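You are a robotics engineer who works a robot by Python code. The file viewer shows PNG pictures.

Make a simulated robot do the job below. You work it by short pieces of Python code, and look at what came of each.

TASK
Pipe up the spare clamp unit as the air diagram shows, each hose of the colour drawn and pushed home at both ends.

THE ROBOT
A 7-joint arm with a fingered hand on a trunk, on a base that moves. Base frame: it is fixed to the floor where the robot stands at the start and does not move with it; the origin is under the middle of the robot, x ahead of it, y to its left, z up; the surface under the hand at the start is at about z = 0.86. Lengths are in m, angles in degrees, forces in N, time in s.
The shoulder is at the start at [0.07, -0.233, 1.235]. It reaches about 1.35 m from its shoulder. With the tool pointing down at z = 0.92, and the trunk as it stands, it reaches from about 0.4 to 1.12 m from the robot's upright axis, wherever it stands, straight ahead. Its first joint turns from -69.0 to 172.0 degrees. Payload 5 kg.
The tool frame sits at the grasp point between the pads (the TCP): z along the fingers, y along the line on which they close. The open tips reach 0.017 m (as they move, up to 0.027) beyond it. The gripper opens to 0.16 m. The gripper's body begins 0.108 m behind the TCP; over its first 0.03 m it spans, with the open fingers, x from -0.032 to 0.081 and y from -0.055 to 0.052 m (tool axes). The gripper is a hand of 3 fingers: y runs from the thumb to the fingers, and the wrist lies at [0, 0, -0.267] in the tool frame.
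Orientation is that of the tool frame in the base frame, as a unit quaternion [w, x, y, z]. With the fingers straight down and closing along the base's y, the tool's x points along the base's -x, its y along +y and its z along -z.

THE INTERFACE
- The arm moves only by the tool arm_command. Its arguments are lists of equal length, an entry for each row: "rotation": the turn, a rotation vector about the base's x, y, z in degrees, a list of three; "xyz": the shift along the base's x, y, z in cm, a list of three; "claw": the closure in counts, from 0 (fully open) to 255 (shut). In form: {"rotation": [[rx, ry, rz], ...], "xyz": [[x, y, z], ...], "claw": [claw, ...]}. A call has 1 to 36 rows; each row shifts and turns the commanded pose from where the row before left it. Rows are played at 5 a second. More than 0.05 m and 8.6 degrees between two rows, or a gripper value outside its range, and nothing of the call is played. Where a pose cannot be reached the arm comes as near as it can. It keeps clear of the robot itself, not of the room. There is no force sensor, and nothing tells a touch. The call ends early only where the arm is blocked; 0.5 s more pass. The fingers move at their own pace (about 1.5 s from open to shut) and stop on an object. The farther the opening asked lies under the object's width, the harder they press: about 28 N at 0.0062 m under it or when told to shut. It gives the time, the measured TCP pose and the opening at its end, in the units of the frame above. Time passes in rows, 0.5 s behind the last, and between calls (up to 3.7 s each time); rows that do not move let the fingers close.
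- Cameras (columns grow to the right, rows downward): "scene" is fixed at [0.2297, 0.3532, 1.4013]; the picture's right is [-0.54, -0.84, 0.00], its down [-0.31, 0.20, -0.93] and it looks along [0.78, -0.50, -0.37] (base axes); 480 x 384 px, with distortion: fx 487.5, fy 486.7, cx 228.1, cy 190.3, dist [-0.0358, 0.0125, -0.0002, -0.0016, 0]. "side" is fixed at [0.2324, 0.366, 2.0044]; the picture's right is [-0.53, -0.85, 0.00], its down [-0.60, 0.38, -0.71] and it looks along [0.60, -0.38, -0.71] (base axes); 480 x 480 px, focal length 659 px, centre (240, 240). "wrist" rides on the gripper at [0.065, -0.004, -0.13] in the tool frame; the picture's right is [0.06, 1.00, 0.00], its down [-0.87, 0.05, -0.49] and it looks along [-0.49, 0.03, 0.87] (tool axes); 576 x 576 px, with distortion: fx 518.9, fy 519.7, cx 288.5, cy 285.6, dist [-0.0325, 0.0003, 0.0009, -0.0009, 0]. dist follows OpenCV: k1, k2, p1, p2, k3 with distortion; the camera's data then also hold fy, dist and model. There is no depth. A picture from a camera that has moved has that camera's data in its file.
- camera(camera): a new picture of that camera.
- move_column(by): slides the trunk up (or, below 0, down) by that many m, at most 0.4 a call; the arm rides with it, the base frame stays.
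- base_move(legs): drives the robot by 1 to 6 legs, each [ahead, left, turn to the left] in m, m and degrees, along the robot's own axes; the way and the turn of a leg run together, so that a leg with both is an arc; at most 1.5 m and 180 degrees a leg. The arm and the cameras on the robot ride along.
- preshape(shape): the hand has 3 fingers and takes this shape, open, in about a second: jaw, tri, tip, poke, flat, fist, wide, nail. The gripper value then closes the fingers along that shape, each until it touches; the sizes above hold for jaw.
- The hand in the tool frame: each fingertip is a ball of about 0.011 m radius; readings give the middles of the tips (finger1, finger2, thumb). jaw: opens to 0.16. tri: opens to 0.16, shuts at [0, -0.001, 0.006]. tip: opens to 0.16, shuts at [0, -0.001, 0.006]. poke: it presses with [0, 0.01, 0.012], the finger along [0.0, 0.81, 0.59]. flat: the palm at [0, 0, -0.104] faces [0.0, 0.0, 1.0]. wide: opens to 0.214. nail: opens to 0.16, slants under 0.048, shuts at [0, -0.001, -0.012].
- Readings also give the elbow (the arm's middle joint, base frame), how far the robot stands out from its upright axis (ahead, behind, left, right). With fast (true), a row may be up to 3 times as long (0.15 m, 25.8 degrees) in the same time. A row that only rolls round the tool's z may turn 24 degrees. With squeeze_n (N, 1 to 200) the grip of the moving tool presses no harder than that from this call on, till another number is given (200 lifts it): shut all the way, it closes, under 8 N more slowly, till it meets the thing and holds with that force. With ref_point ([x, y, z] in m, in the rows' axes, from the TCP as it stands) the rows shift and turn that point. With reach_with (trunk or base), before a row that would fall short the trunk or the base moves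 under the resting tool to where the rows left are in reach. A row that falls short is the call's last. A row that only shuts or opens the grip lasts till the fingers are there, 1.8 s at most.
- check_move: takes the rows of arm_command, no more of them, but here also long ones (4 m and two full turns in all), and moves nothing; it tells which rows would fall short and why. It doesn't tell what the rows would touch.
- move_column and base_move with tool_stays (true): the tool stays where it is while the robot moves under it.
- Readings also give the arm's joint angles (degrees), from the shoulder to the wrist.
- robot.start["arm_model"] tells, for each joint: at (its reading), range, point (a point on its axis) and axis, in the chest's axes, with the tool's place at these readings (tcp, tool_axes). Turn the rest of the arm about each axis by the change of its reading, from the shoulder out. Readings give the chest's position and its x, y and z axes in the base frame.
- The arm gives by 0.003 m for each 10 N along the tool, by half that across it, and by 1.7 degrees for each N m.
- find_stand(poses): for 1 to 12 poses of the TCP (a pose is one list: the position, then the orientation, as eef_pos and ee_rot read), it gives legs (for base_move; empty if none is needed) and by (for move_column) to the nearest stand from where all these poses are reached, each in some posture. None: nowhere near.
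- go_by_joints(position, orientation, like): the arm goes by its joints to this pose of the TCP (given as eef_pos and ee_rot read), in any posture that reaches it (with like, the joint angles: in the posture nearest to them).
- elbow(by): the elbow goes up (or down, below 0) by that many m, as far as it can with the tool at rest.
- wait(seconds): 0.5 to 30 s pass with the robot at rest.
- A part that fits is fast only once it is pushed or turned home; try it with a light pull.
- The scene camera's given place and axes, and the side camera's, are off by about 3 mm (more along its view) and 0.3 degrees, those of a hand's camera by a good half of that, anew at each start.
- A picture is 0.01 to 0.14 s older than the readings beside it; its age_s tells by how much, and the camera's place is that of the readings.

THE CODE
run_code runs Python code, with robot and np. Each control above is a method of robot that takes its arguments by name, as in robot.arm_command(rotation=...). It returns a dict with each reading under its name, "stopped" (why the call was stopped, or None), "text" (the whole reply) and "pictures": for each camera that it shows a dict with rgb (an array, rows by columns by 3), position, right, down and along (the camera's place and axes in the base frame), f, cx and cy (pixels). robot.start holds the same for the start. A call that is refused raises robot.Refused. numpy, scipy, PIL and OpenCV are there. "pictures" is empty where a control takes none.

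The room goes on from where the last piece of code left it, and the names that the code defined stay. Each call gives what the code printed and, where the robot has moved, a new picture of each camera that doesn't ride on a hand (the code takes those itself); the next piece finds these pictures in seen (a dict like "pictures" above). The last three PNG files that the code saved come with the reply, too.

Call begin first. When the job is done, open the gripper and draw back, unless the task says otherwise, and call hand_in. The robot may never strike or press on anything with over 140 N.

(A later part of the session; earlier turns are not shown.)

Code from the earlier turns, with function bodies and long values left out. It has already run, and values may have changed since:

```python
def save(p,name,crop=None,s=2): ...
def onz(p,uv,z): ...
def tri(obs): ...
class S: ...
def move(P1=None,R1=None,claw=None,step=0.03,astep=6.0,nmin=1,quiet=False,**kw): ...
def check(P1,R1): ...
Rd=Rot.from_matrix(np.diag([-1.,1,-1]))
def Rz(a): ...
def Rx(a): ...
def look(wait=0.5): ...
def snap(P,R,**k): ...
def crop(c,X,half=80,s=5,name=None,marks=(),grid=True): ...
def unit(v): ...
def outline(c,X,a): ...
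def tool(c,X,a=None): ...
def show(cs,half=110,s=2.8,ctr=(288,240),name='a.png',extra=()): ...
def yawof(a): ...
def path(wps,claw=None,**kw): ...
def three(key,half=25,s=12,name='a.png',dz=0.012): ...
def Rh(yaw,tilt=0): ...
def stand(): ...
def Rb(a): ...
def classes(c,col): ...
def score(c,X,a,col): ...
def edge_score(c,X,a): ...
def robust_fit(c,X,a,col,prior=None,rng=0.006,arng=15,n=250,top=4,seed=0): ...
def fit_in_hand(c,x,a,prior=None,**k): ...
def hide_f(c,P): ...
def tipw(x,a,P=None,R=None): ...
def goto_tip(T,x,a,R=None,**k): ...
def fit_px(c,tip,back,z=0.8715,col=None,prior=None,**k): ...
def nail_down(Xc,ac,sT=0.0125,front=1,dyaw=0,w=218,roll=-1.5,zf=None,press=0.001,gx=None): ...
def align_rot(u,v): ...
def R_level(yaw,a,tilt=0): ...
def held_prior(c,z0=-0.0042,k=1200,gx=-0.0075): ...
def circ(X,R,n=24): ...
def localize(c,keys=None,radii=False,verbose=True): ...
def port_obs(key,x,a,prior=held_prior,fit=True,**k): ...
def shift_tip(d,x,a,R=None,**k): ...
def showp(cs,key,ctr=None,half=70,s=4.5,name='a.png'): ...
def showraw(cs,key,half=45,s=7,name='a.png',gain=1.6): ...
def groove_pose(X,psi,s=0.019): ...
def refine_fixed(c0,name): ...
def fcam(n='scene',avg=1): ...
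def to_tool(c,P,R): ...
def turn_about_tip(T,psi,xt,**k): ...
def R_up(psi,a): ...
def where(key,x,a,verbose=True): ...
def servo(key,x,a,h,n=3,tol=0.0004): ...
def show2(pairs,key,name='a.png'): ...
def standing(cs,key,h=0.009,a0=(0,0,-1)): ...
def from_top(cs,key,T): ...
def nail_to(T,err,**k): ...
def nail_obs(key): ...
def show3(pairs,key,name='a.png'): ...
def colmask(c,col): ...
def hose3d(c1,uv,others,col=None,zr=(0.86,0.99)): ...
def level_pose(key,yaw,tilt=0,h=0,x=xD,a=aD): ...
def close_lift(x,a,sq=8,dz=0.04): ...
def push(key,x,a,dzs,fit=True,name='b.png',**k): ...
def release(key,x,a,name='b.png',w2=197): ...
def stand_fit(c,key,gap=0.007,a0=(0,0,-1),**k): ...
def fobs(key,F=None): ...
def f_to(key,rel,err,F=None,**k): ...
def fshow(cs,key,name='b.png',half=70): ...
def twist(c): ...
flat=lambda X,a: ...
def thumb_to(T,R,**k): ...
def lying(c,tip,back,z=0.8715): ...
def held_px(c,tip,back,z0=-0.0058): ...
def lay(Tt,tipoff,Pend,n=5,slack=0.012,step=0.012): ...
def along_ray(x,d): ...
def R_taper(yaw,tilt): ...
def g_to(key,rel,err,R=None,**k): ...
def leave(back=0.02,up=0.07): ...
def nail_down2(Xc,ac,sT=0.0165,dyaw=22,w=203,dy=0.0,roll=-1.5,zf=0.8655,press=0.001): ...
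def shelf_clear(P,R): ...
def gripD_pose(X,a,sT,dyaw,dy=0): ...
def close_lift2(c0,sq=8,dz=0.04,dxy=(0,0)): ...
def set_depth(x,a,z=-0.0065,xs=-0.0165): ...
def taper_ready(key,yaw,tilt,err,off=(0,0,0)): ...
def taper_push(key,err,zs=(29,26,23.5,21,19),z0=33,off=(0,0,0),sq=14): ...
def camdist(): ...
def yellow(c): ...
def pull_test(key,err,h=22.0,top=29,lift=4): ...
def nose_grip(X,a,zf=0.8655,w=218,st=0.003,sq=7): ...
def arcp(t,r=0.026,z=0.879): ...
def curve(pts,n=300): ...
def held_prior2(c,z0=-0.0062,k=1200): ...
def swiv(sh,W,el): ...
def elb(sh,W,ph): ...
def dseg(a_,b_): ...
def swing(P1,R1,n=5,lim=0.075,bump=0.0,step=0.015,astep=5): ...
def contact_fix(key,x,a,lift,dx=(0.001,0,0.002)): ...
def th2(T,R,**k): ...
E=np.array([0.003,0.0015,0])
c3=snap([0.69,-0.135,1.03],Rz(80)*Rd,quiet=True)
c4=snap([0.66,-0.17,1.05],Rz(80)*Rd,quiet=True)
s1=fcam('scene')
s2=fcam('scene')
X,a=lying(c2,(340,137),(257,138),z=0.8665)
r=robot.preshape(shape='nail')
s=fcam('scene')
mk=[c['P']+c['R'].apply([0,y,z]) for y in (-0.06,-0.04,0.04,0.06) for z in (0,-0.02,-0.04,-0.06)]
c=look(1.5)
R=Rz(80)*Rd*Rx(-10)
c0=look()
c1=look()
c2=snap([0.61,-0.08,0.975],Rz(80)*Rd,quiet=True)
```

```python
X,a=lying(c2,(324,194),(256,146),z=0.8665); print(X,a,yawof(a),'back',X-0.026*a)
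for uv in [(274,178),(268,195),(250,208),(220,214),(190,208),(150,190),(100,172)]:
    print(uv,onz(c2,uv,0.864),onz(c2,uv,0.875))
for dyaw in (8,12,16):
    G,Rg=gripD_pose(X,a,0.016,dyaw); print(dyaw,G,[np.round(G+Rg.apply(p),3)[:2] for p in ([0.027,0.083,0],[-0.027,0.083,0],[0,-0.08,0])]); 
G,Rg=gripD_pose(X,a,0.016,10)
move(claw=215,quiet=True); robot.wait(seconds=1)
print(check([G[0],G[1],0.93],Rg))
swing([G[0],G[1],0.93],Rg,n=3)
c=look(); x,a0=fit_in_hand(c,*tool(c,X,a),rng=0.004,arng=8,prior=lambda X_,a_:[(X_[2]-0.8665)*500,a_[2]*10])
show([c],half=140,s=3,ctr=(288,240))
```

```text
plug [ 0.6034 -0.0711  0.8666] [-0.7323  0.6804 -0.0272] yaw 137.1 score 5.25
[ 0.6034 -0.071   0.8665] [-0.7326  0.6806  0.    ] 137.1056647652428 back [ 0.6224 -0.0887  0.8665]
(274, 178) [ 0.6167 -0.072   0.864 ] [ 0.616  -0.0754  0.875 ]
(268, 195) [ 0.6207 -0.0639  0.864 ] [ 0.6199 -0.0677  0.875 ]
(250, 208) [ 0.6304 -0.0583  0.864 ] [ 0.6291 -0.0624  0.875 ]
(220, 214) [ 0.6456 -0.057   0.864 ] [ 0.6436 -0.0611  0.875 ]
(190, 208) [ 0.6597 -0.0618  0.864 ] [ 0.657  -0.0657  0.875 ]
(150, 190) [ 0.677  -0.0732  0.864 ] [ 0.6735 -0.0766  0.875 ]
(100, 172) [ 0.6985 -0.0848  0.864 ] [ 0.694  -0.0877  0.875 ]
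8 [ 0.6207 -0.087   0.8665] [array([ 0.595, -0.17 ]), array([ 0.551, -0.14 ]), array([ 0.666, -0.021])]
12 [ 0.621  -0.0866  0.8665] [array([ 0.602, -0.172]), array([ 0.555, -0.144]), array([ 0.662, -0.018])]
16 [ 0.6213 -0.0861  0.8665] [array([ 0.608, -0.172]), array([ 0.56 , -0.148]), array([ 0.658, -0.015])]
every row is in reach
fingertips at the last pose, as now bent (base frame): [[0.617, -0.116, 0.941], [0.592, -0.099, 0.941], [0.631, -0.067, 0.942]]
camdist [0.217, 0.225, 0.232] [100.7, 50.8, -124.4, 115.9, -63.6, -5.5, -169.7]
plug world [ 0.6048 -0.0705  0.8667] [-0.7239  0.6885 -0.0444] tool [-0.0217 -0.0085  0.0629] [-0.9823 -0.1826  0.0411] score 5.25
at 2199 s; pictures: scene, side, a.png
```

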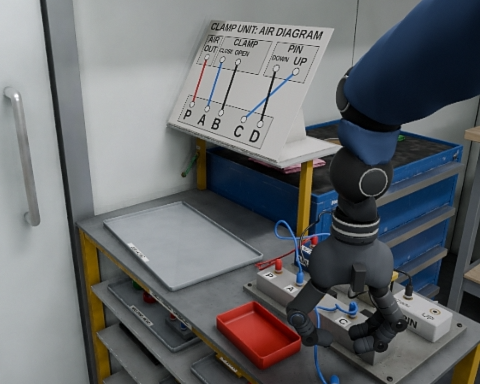

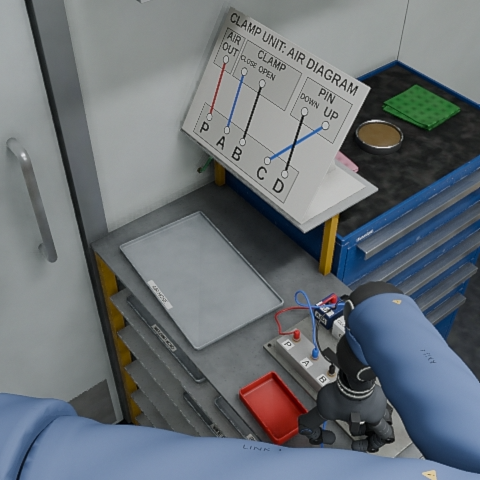

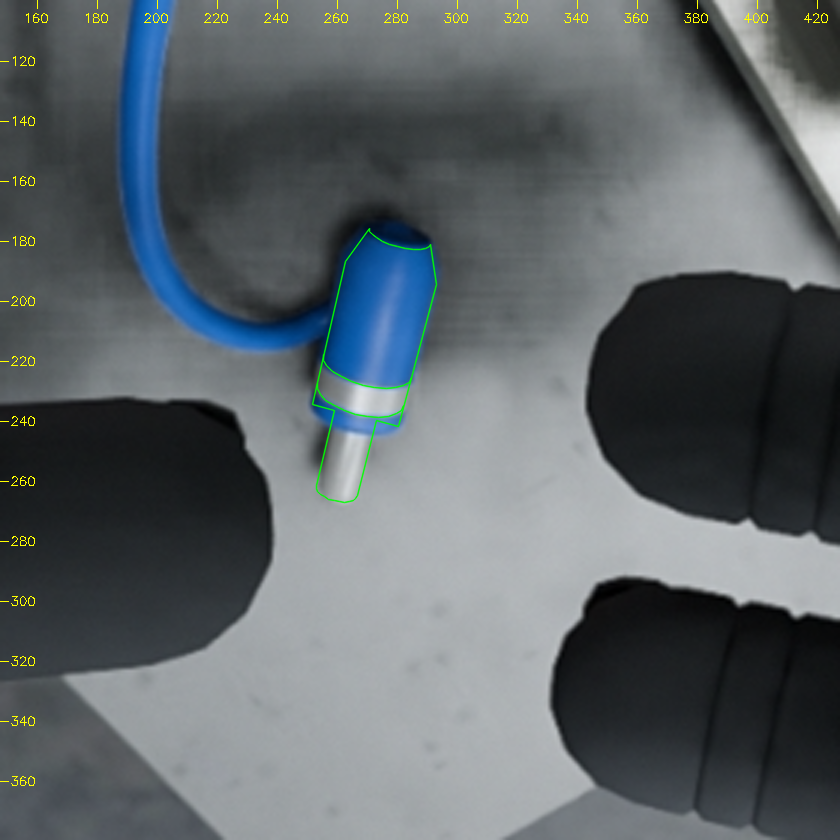

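```python
move([0.61,-0.08,1.0],quiet=True)
swing([0.58,-0.07,1.0],Rz(80)*Rd,n=3)
move(claw=0,quiet=True); robot.wait(seconds=1.2)
R=Rz(80)*Rd*Rx(-10)
thumb_to(np.array([0.583,-0.076,0.95])+E,R,quiet=True); print(camdist())
thumb_to(np.array([0.583,-0.076,0.895])+E,R,step=0.015,quiet=True)
thumb_to(np.array([0.583,-0.076,0.8735])+E,R,step=0.006,quiet=True); c0=look(); print('thumb',c0['P']+c0['R'].apply(c0['tips'][2]))
for T in ([0.591,-0.068],[0.603,-0.060]):
    thumb_to(np.array(T+[0.8735])+E,R,step=0.003,quiet=True)
c1=look(); print(camdist(),'thumb',c1['P']+c1['R'].apply(c1['tips'][2]))
thumb_to(np.array([0.599,-0.061,0.90])+E,R,step=0.006,quiet=True)
c2=snap([0.61,-0.08,0.975],Rz(80)*Rd,quiet=True)
save(c2,'a.png',s=1.6)
```

```text
camdist [0.207, 0.199, 0.192] [105.0, 57.6, -119.8, 120.4, -71.8, -2.1, -103.8]
(np.float64(0.184), array([0.2273, 0.1315, 1.4912]))
thumb [ 0.5813 -0.0766  0.8723]
(np.float64(0.194), array([0.2415, 0.1092, 1.4563])) thumb [ 0.6022 -0.0615  0.8719]
at 2217 s; pictures: scene, side, a.png
```

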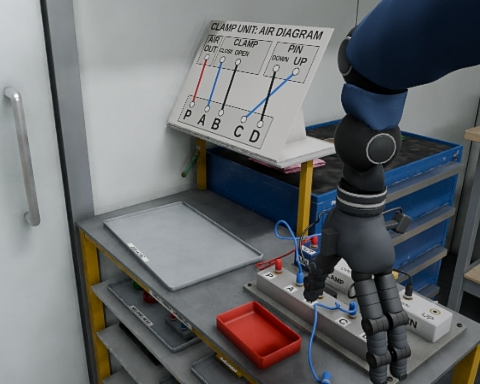

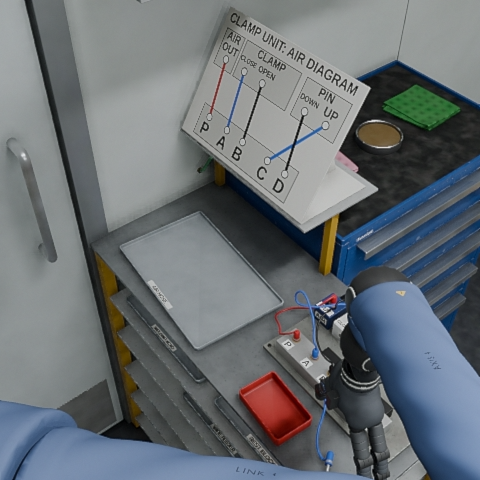

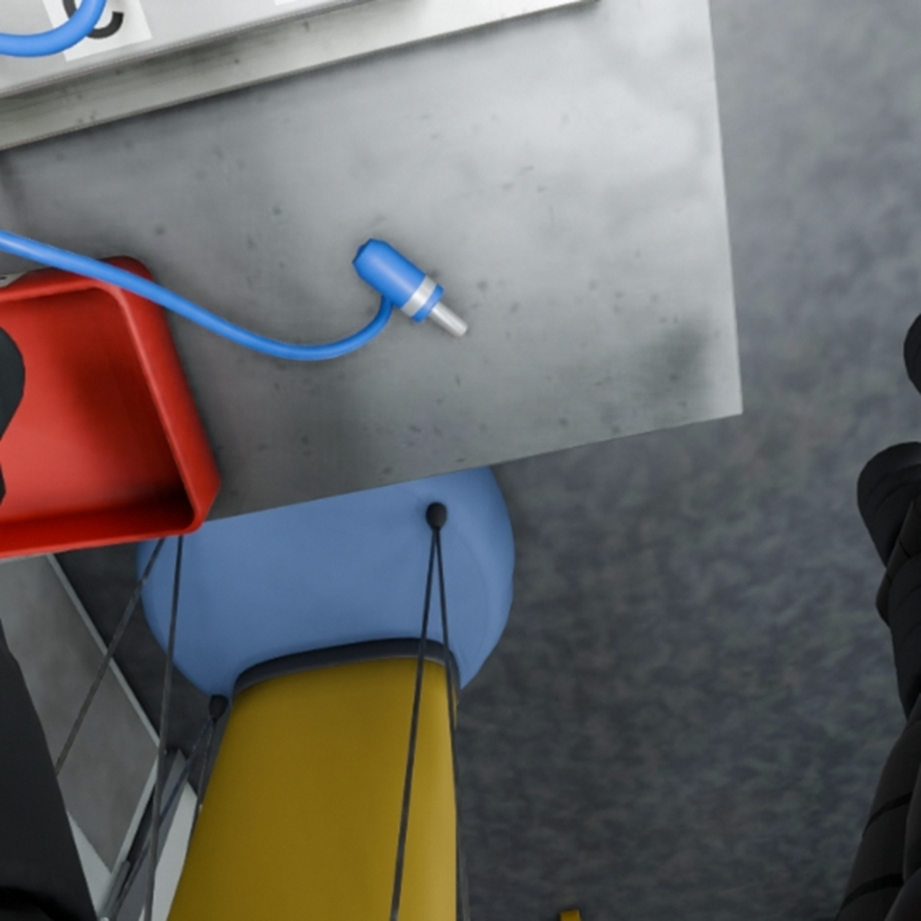

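```python
X,a=lying(c2,(290,207),(224,156),z=0.8665); print(X,a,yawof(a),'back',X-0.026*a)
def room(X,a,sT,dyaw):
    G,Rg=gripD_pose(X,a,sT,dyaw); out=[]
    edge=np.array([[0.605+t,-0.149+0.09*t,G[2]] for t in np.linspace(0,0.08,17)])
    e=Rg.inv().apply(edge-G); 
    m=[np.hypot(max(0,abs(p[0])-0.027),max(0,p[1]-0.083)) for p in e]
    tr=np.array([[0.697-0.05*t,-0.088+t,G[2]] for t in np.linspace(0,0.08,17)]); e2=Rg.inv().apply(tr-G)
    print(dyaw,'G',G,'manifold corner tool',e[0][:2],'gap',round(min(m),4),'tray',[np.round(p[:2],3) for p in e2 if abs(p[0])<0.015])
for d in (-10,-5,0,5,10): room(X,a,0.016,d)
```

```text
plug [ 0.6174 -0.0656  0.8665] [-0.6772  0.7356 -0.0164] yaw 132.6 score 5.35
[ 0.6175 -0.0655  0.8665] [-0.6773  0.7357  0.    ] 132.62994524657776 back [ 0.6351 -0.0846  0.8665]
-10 G [ 0.6315 -0.0841  0.8665] manifold corner tool [0.0403 0.0573] gap 0.0133 tray [array([ 0.013, -0.068]), array([ 0.008, -0.07 ]), array([ 0.004, -0.073]), array([-0.001, -0.075]), array([-0.005, -0.078]), array([-0.009, -0.08 ]), array([-0.014, -0.083])]
-5 G [ 0.6321 -0.0838  0.8665] manifold corner tool [0.0351 0.0613] gap 0.0081 tray [array([ 0.014, -0.069]), array([ 0.01 , -0.072]), array([ 0.006, -0.075]), array([ 0.002, -0.077]), array([-0.002, -0.08 ]), array([-0.006, -0.083]), array([-0.011, -0.086]), array([-0.015, -0.089])]
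0 G [ 0.6327 -0.0835  0.8665] manifold corner tool [0.0295 0.0647] gap 0.0025 tray [array([ 0.012, -0.073]), array([ 0.008, -0.076]), array([ 0.005, -0.079]), array([ 0.001, -0.083]), array([-0.003, -0.086]), array([-0.007, -0.089]), array([-0.011, -0.092]), array([-0.015, -0.096])]
5 G [ 0.6332 -0.0831  0.8665] manifold corner tool [0.0236 0.0677] gap 0.0 tray [array([ 0.015, -0.075]), array([ 0.011, -0.078]), array([ 0.008, -0.082]), array([ 0.004, -0.085]), array([ 0.001, -0.089]), array([-0.003, -0.092]), array([-0.006, -0.096])]
10 G [ 0.6337 -0.0826  0.8665] manifold corner tool [0.0175 0.0702] gap 0.0 tray [array([ 0.015, -0.08 ]), array([ 0.012, -0.084]), array([ 0.008, -0.088]), array([ 0.005, -0.091]), array([ 0.002, -0.095])]
at 2217 s; pictures: none, as the robot has not moved
```

```python
move([0.62,-0.08,1.0],quiet=True)
move(claw=215,quiet=True); robot.wait(seconds=1.2)
G,Rg=gripD_pose(X,a,0.0155,-4)
swing([G[0],G[1],0.98],Rg,n=2)
move([G[0],G[1],0.92],quiet=True)
c=snap([G[0]+0.002,G[1]+0.001,0.89],Rz(yawof(a)-4)*Rd*Rx(-1.5),step=0.01,quiet=True)
x,a0=fit_in_hand(c,*tool(c,X,a),rng=0.004,arng=8,prior=lambda X_,a_:[(X_[2]-0.8665)*500,a_[2]*10])
show([c],half=140,s=3,ctr=(288,240))
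crop(fcam('scene'),[0.63,-0.09,0.90],70,6,name='b.png');
```

```text
camdist [0.229, 0.233] [103.5, 51.0, -121.5, 118.6, -68.0, -2.8, -148.0]
plug world [ 0.6209 -0.0681  0.8738] [-0.6757  0.7319 -0.088 ] tool [-0.0177 -0.0014  0.0153] [-0.9938  0.0689  0.0874] score 5.05
at 2227 s; pictures: scene, side, a.png, b.png
```

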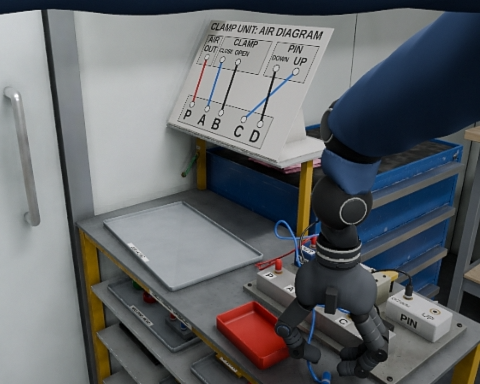

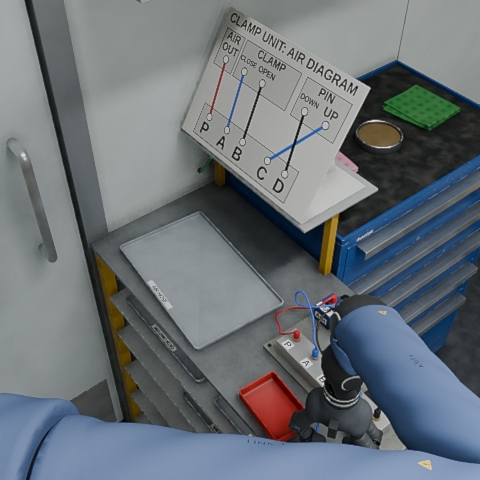

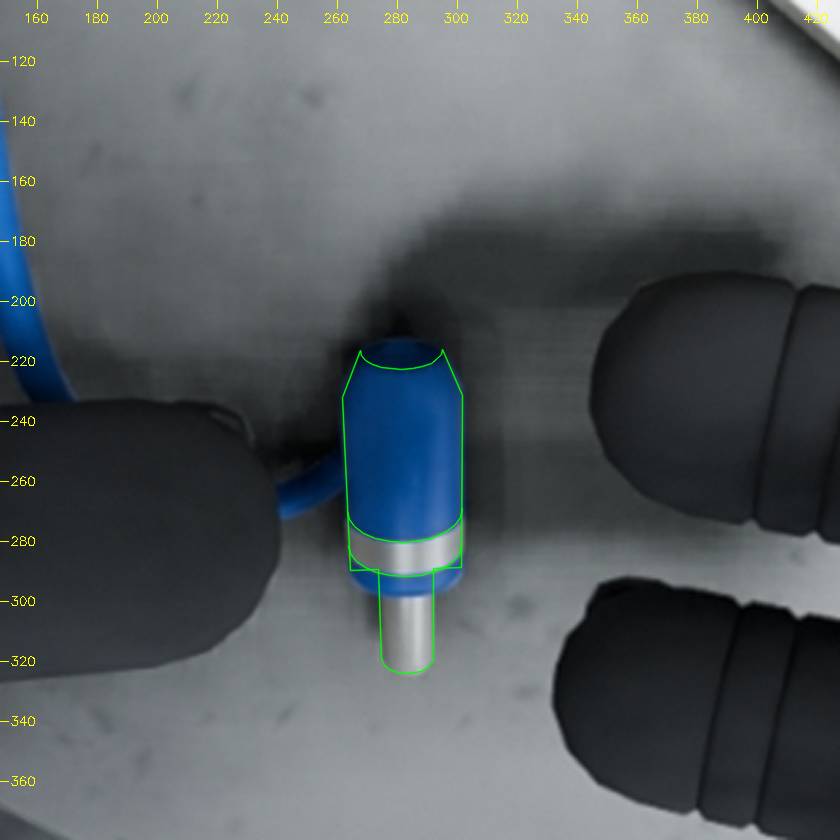

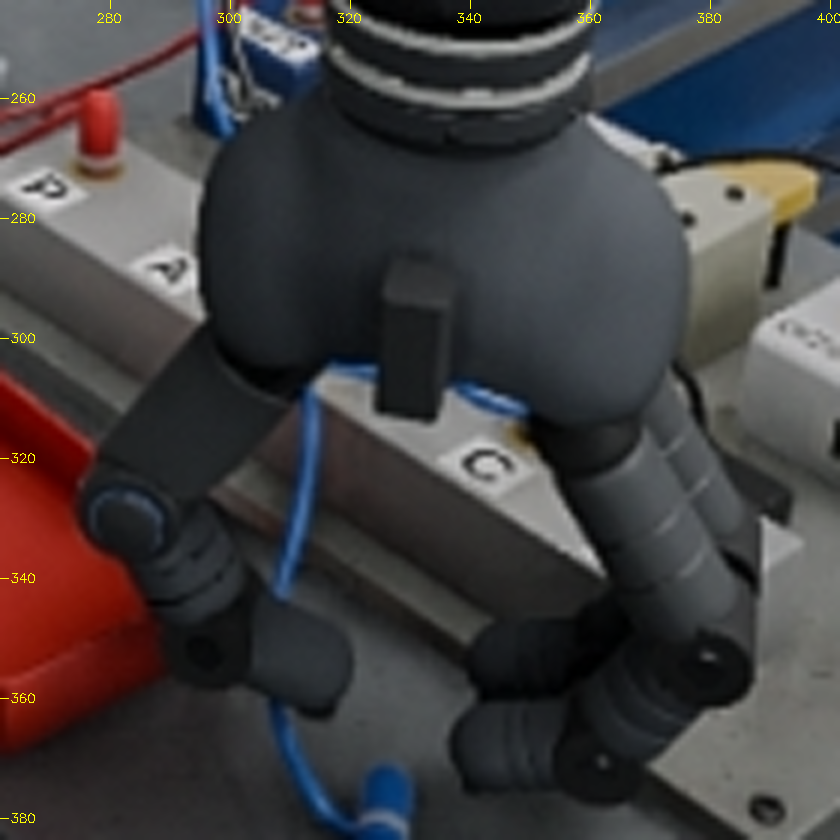

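```python
X1,a1=lying(c,(283,323),(281,217),z=0.8665); print(X1,a1,yawof(a1),tool(c,X1,a1))
c['fit']=(X1,a1)
show([c],half=100,s=4,ctr=(288,260))
print(c['P'],S.P,camdist())
```

```text
plug [ 0.6177 -0.0649  0.8666] [-0.6699  0.742  -0.027 ] yaw 132.1 score 5.19
[ 0.6176 -0.0647  0.8665] [-0.6702  0.7422  0.    ] 132.07877912059584 (array([-0.0225, -0.0011,  0.0226]), array([-0.9982,  0.0604, -0.0008]))
[ 0.6312 -0.0826  0.8891] [ 0.6339 -0.0824  0.89  ] (np.float64(0.241), array([0.2917, 0.0631, 1.4579]))
at 2227 s; pictures: a.png
```

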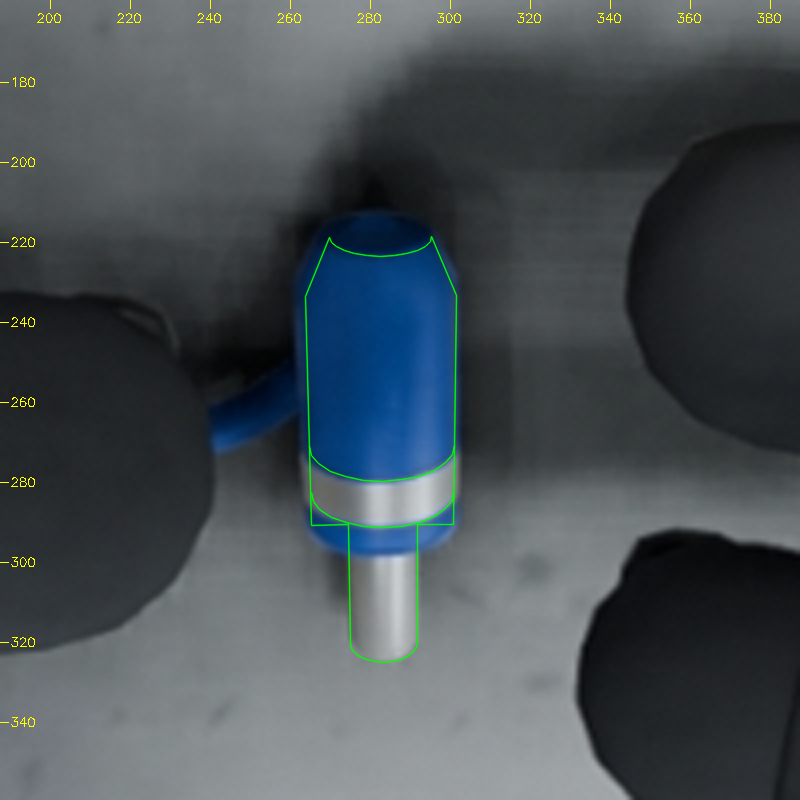

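```python
P=S.P.copy()
ca=snap([P[0],P[1],0.873],S.R,step=0.005,quiet=True); sa=fcam('scene')
cb=snap([P[0],P[1],0.8595],S.R,step=0.004,quiet=True); sb=fcam('scene'); print(cb['P'],cb['tips'].ravel())
for cc in (ca,cb): cc['fit']=(X1,a1)
show([ca,cb],half=140,s=3,ctr=(288,270))
save(np.hstack([crop(s,[0.63,-0.09,0.89],60,6) for s in (sa,sb)]),'b.png',s=1)
```

```text
[ 0.6317 -0.0835  0.8598] [ 0.0147  0.0226 -0.012  -0.015   0.023  -0.0118 -0.0005 -0.0247 -0.014 ]
at 2231 s; pictures: scene, side, a.png, b.png
```

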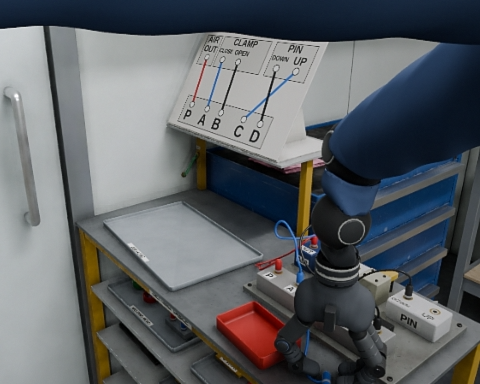

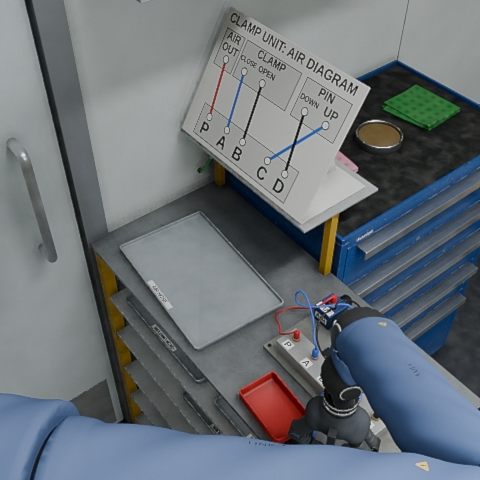

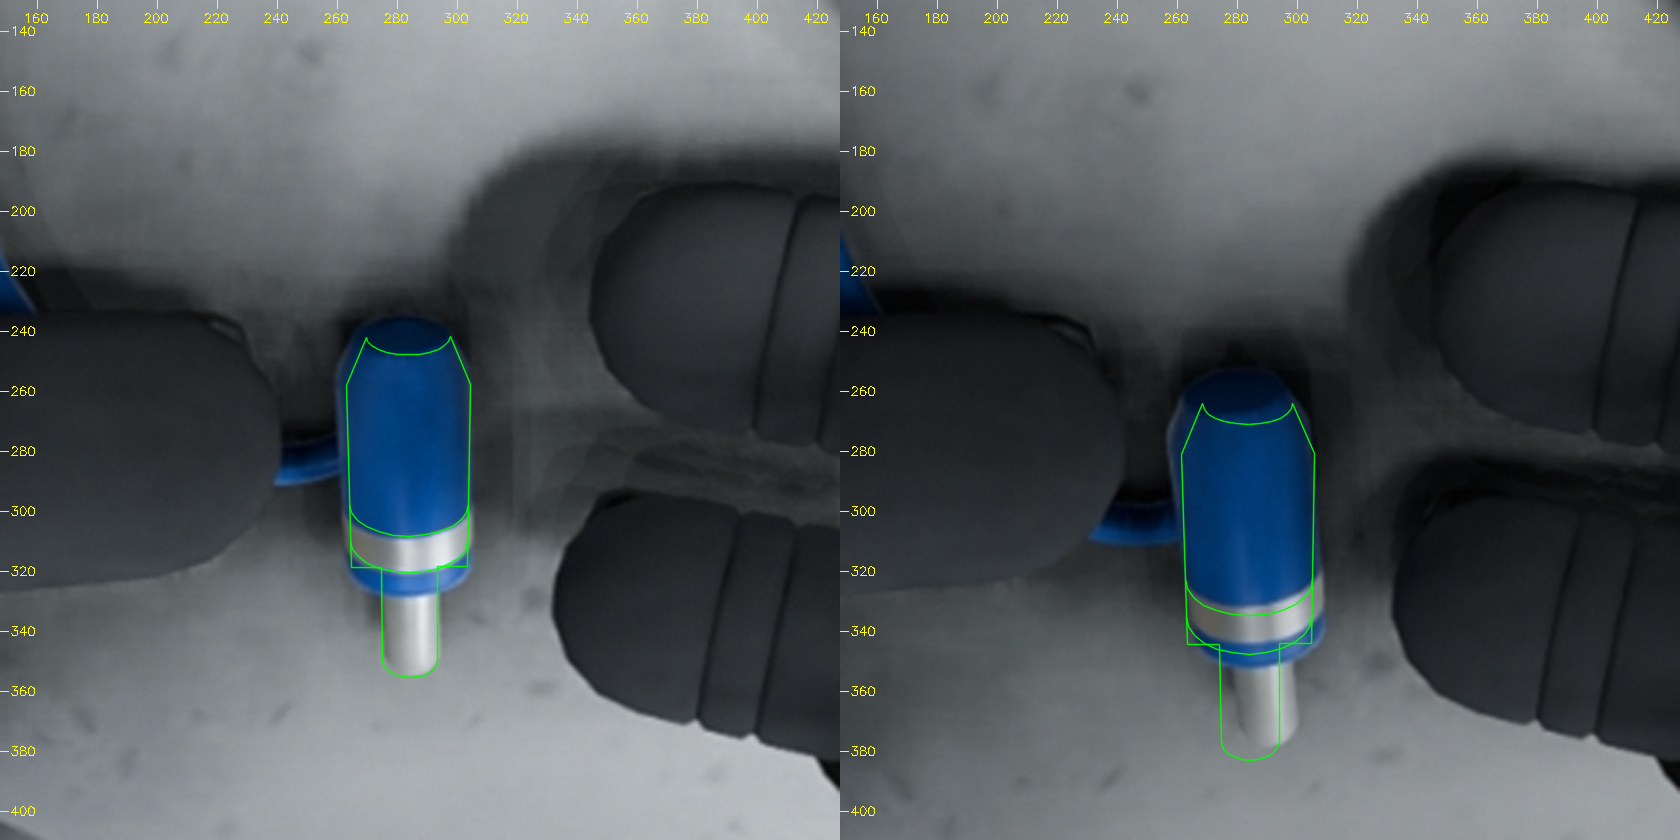

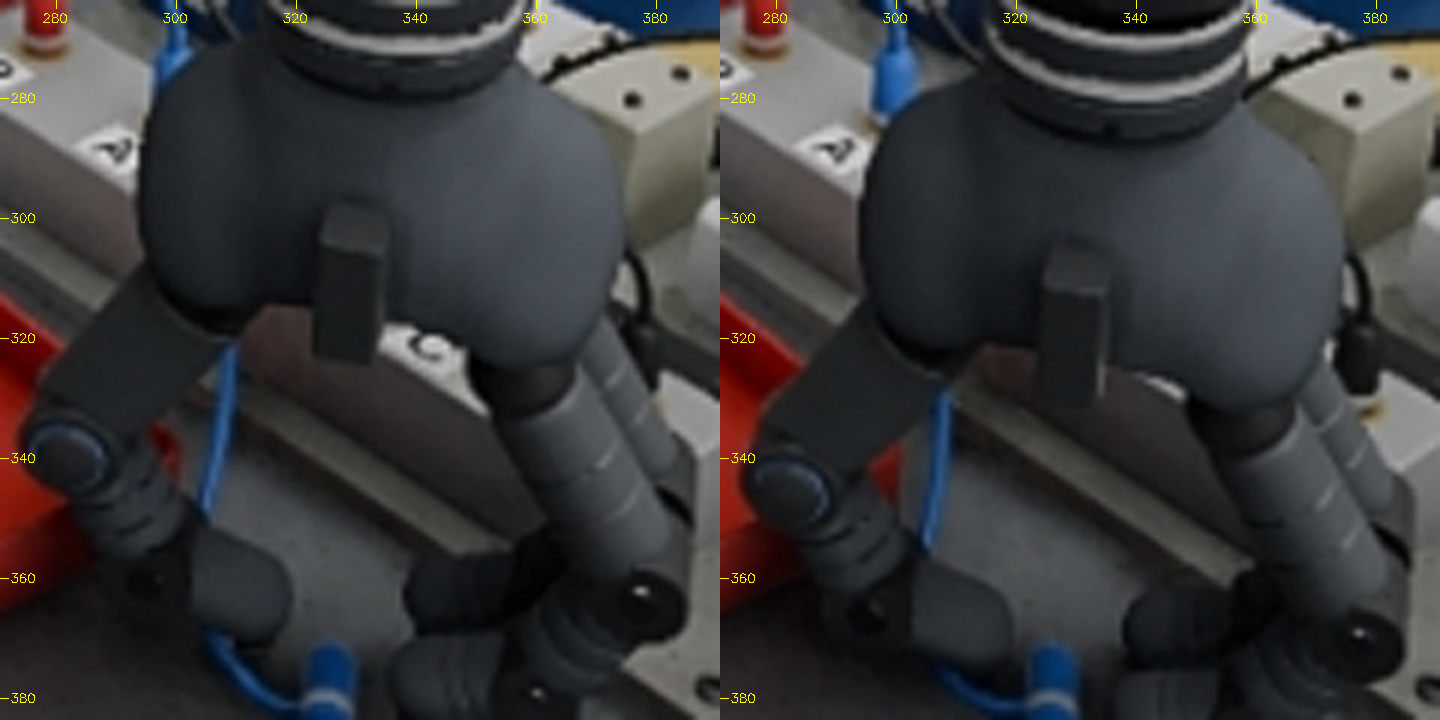

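```python
x,a=close_lift2(cb)
```

```text
tips [ 0.0151  0.0015 -0.0131 -0.0152  0.017  -0.0128 -0.0003 -0.0117 -0.014 ] 0.0
tips [ 0.0151  0.0015 -0.0131 -0.0152  0.017  -0.0128  0.0002 -0.0103 -0.0141] 0.0
plug world [ 0.6189 -0.0626  0.9106] [-0.2325  0.9252  0.3001] tool [-0.0245 -0.0036 -0.0121] [-0.8671 -0.388  -0.3125] score 3.92
plug world [ 0.6188 -0.0626  0.9104] [-0.2423  0.9245  0.2942] tool [-0.0246 -0.0035 -0.0119] [-0.8727 -0.3801 -0.3064] score 3.9
plug world [ 0.6188 -0.0626  0.9103] [-0.2463  0.9253  0.2884] tool [-0.0246 -0.0035 -0.0118] [-0.8758 -0.3776 -0.3006] score 3.91
plug world [ 0.6195 -0.0616  0.9052] [-0.1904  0.9815  0.0205] tool [-0.0249 -0.0049 -0.0067] [-0.8855 -0.4633 -0.0348] score 3.93
at 2237 s; pictures: scene, side, b.png
```

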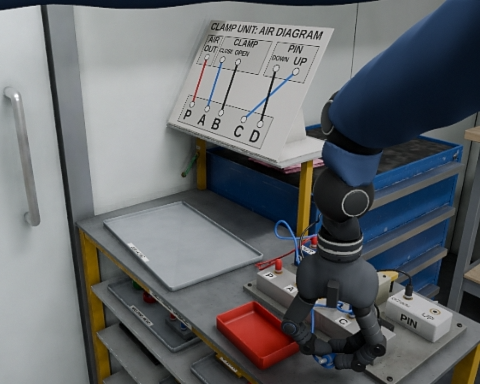

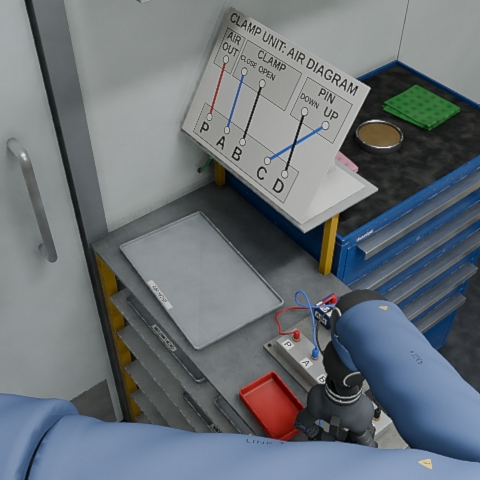

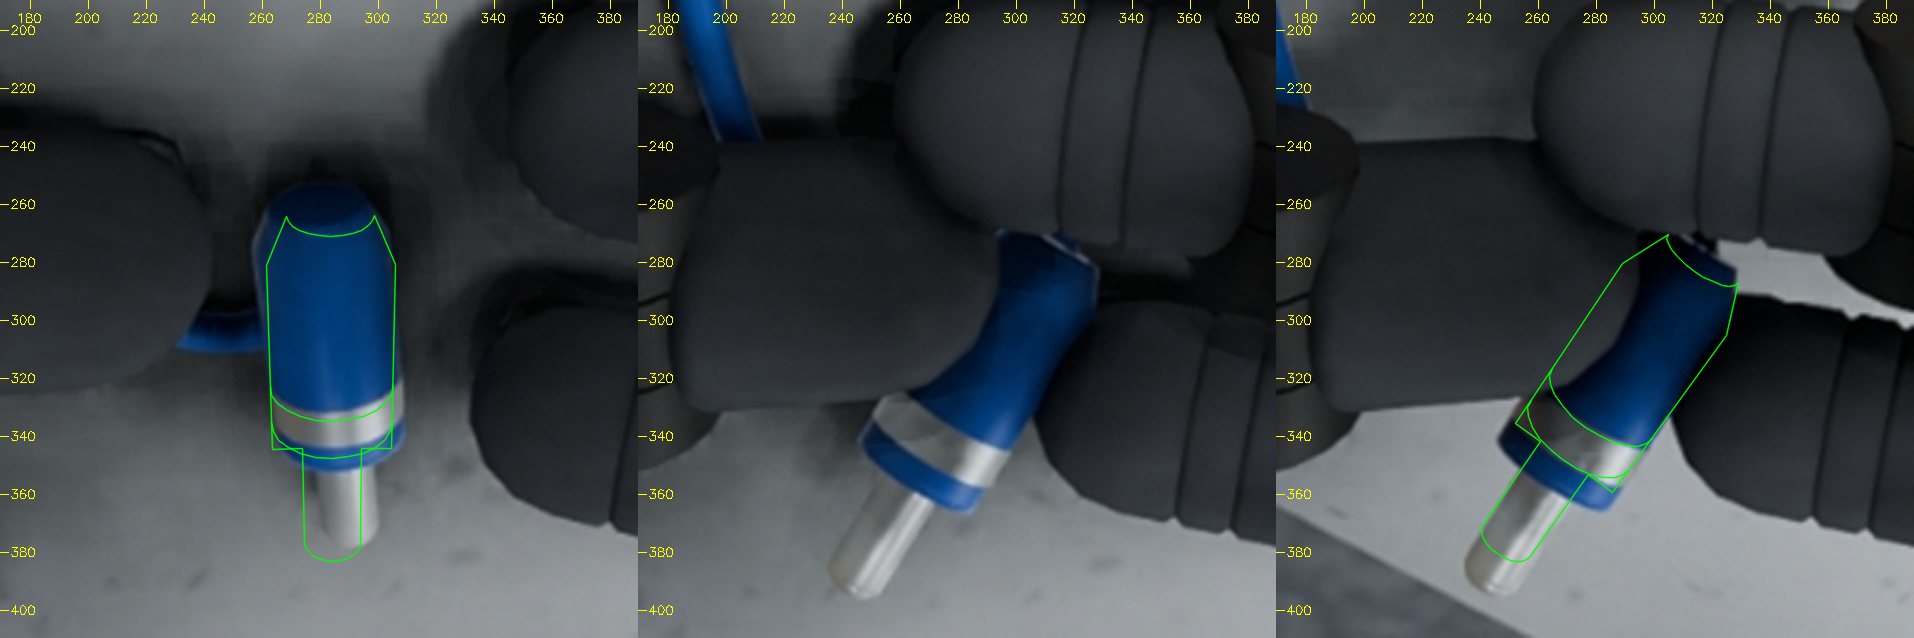

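```python
c=look()
for x0 in ([-0.027,-0.006,-0.006],[-0.0285,-0.007,-0.006]):
    x,a=fit_in_hand(c,np.array(x0),unit([-0.87,-0.49,0]),prior=lambda X,a_:held_prior2(c,-0.006)(X,a_)+[tool(c,X,a_)[1][2]*20],rng=0.002,arng=5)
show([c],half=90,s=5,ctr=(280,330))
crop(fcam('scene'),c['P'],40,10,name='b.png',marks=outline(c,*c['fit']));
```

```text
plug world [ 0.6209 -0.062   0.9092] [-0.1402  0.9661  0.2168] tool [-0.0238 -0.0055 -0.0107] [-0.8416 -0.4878 -0.2317] score 3.89
plug world [ 0.621  -0.062   0.9092] [-0.137   0.9654  0.2217] tool [-0.0238 -0.0056 -0.0107] [-0.8391 -0.4898 -0.2367] score 3.86
at 2238 s; pictures: scene, side, a.png, b.png
```

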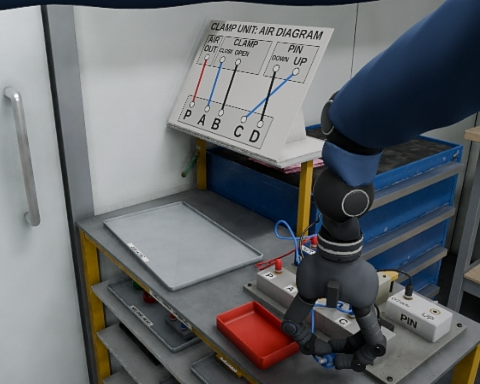

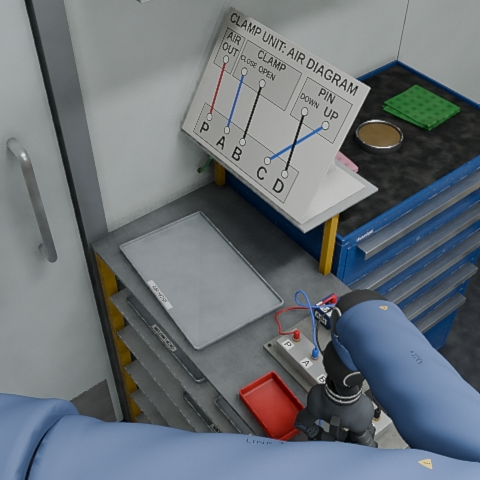

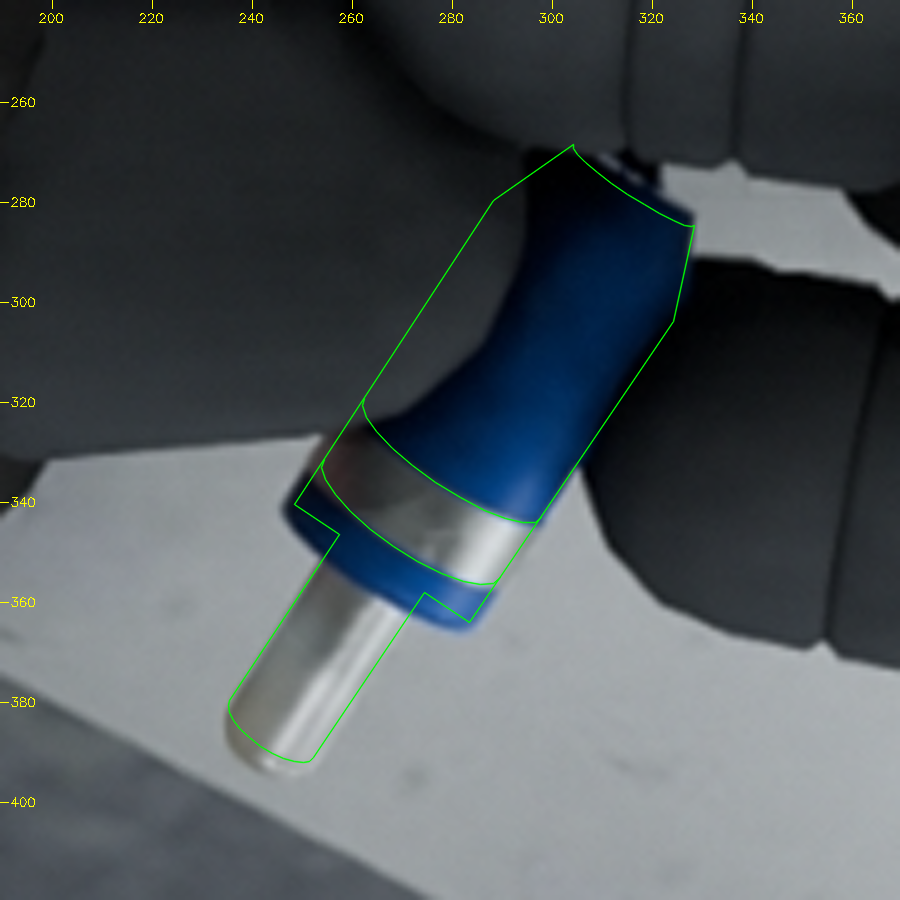

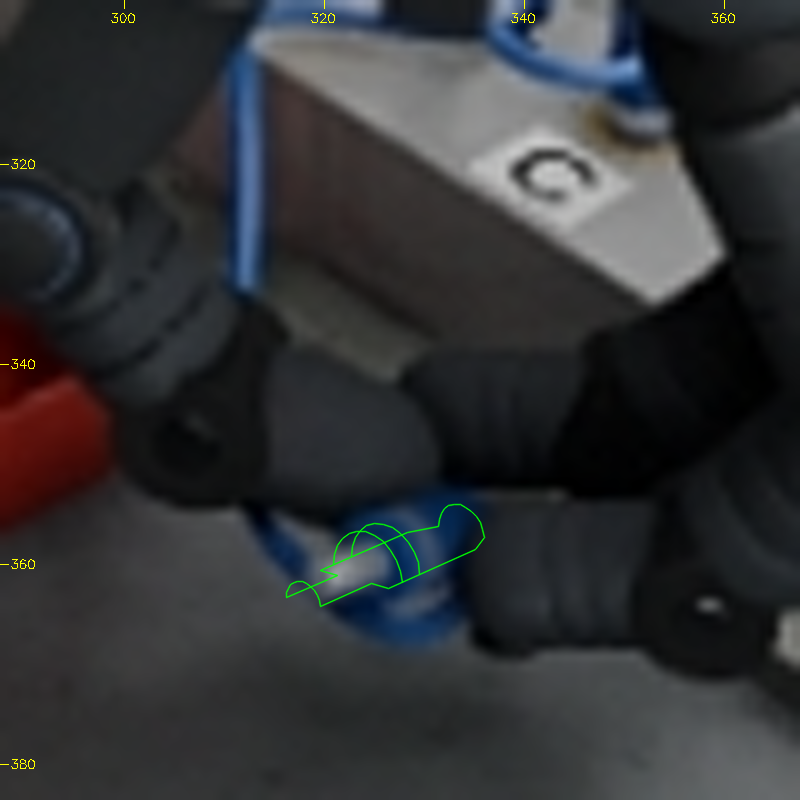

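```python
move([0.63,-0.085,0.96],step=0.008,quiet=True); s0=fcam('scene')
swing([0.625,-0.10,1.03],Rz(90)*Rd,n=3,step=0.01); c0=look(); s1=fcam('scene')
swing([0.62,-0.11,1.07],Rz(60)*Rd,n=3,step=0.01); c1=look(); s2=fcam('scene')
save(np.hstack([crop(s,[0.65,-0.13,z],70,4.5) for s,z in ((s0,0.95),(s1,0.98),(s2,1.0))]),'a.png',s=1)
save(np.hstack([crop(cc,(280,300),140,3) for cc in (c0,c1)]),'b.png',s=1)
```

```text
camdist [0.232, 0.23, 0.227] [106.9, 52.3, -118.0, 118.2, -72.9, 2.1, -110.7]
camdist [0.229, 0.229, 0.232] [110.1, 52.7, -117.5, 117.4, -74.6, 5.4, -81.7]
at 2247 s; pictures: scene, side, a.png, b.png
```

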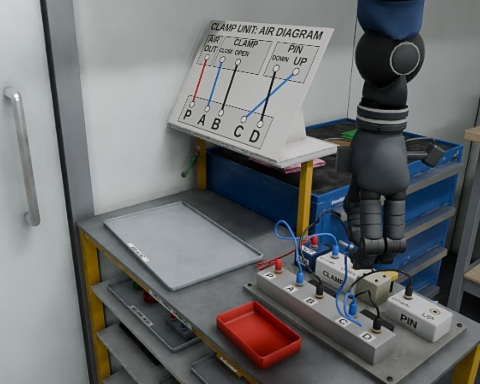

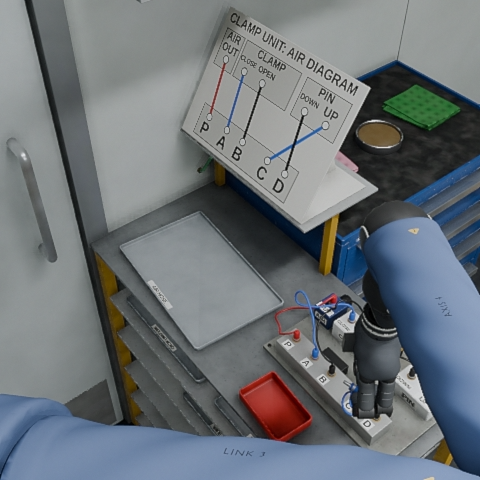

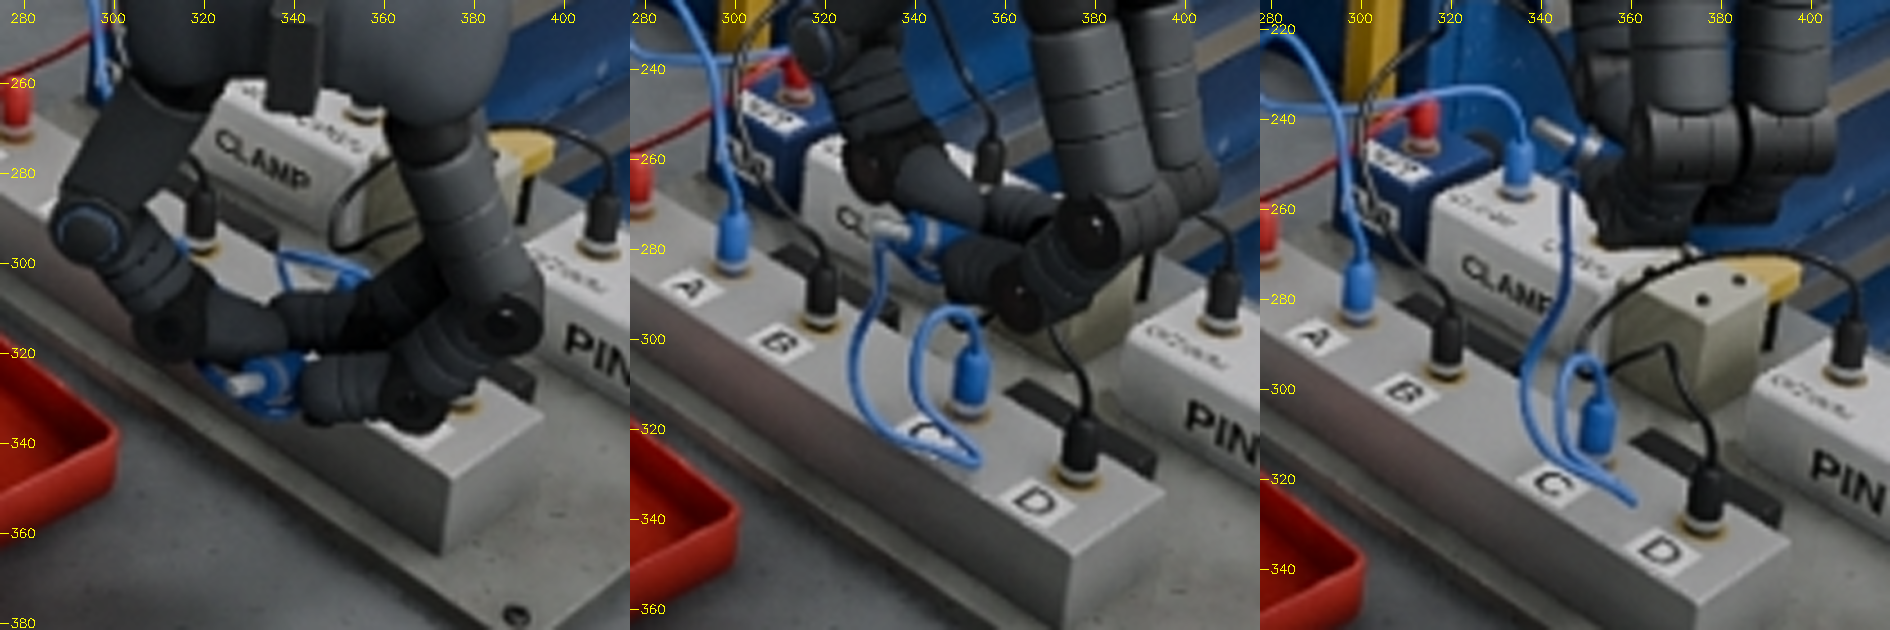

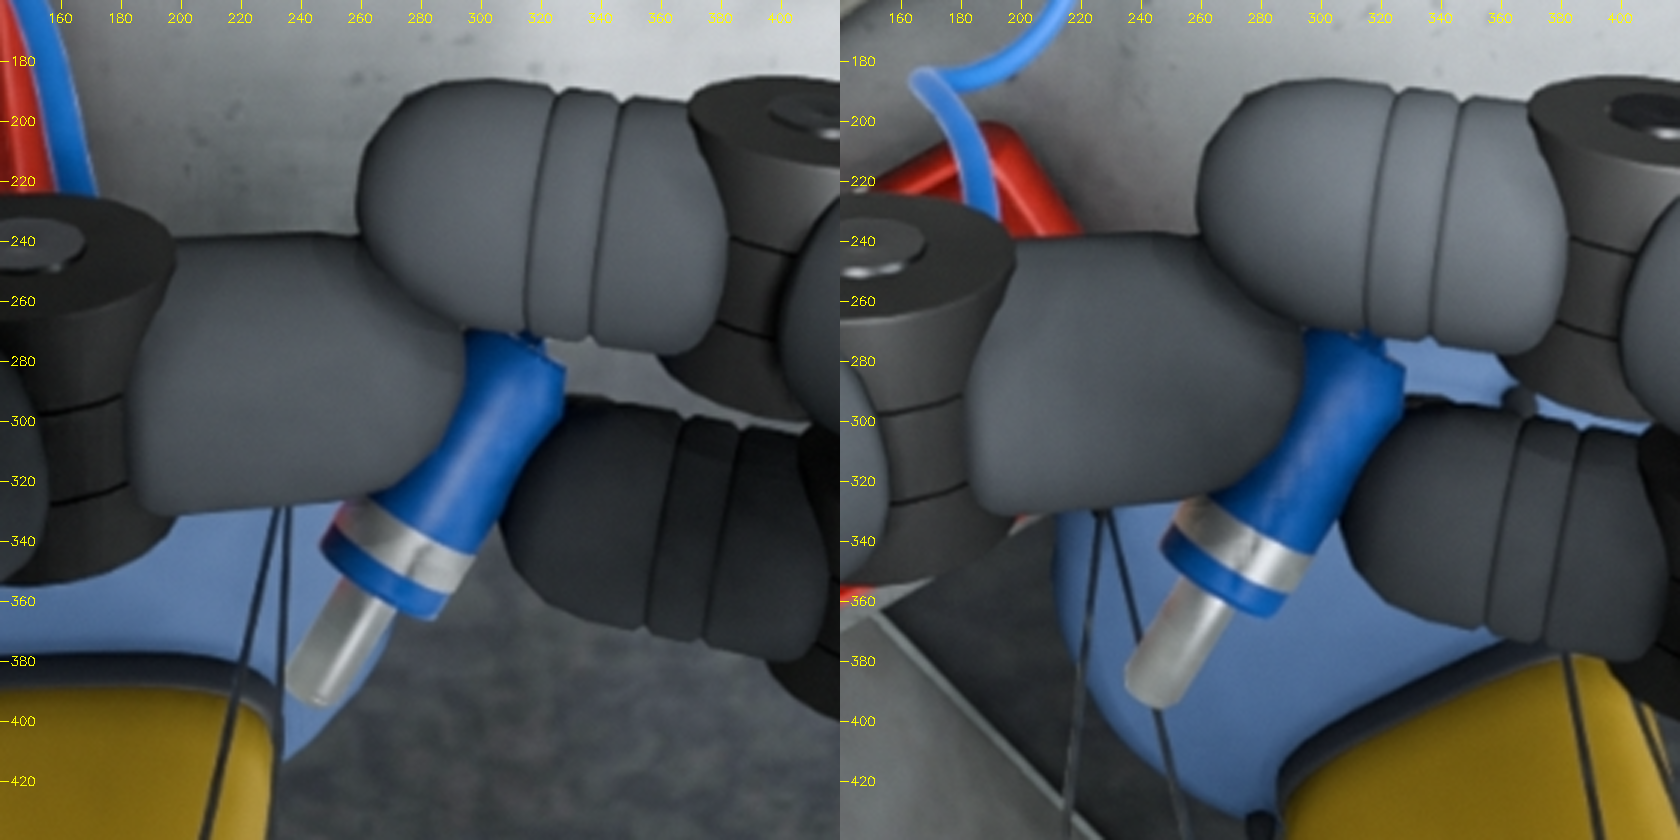

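```python
def dir_planes(views):
    ns=[]
    for c,u1,u2 in views:
        o=np.array(c['position']); r1=unit(onz(c,u1,0.5)-o); r2=unit(onz(c,u2,0.5)-o); ns.append(unit(np.cross(r1,r2)))
    return ns
ims=[]
for cc,s in ((c0,s1),(c1,s2)):
    ims.append(crop(s,cc['P']+cc['R'].apply([-0.025,-0.005,-0.01]),22,18,marks=outline(s,cc['P']+cc['R'].apply(x),cc['R'].apply(a))))
save(np.hstack(ims),'a.png',s=1)
```

```text
at 2247 s; pictures: a.png
```

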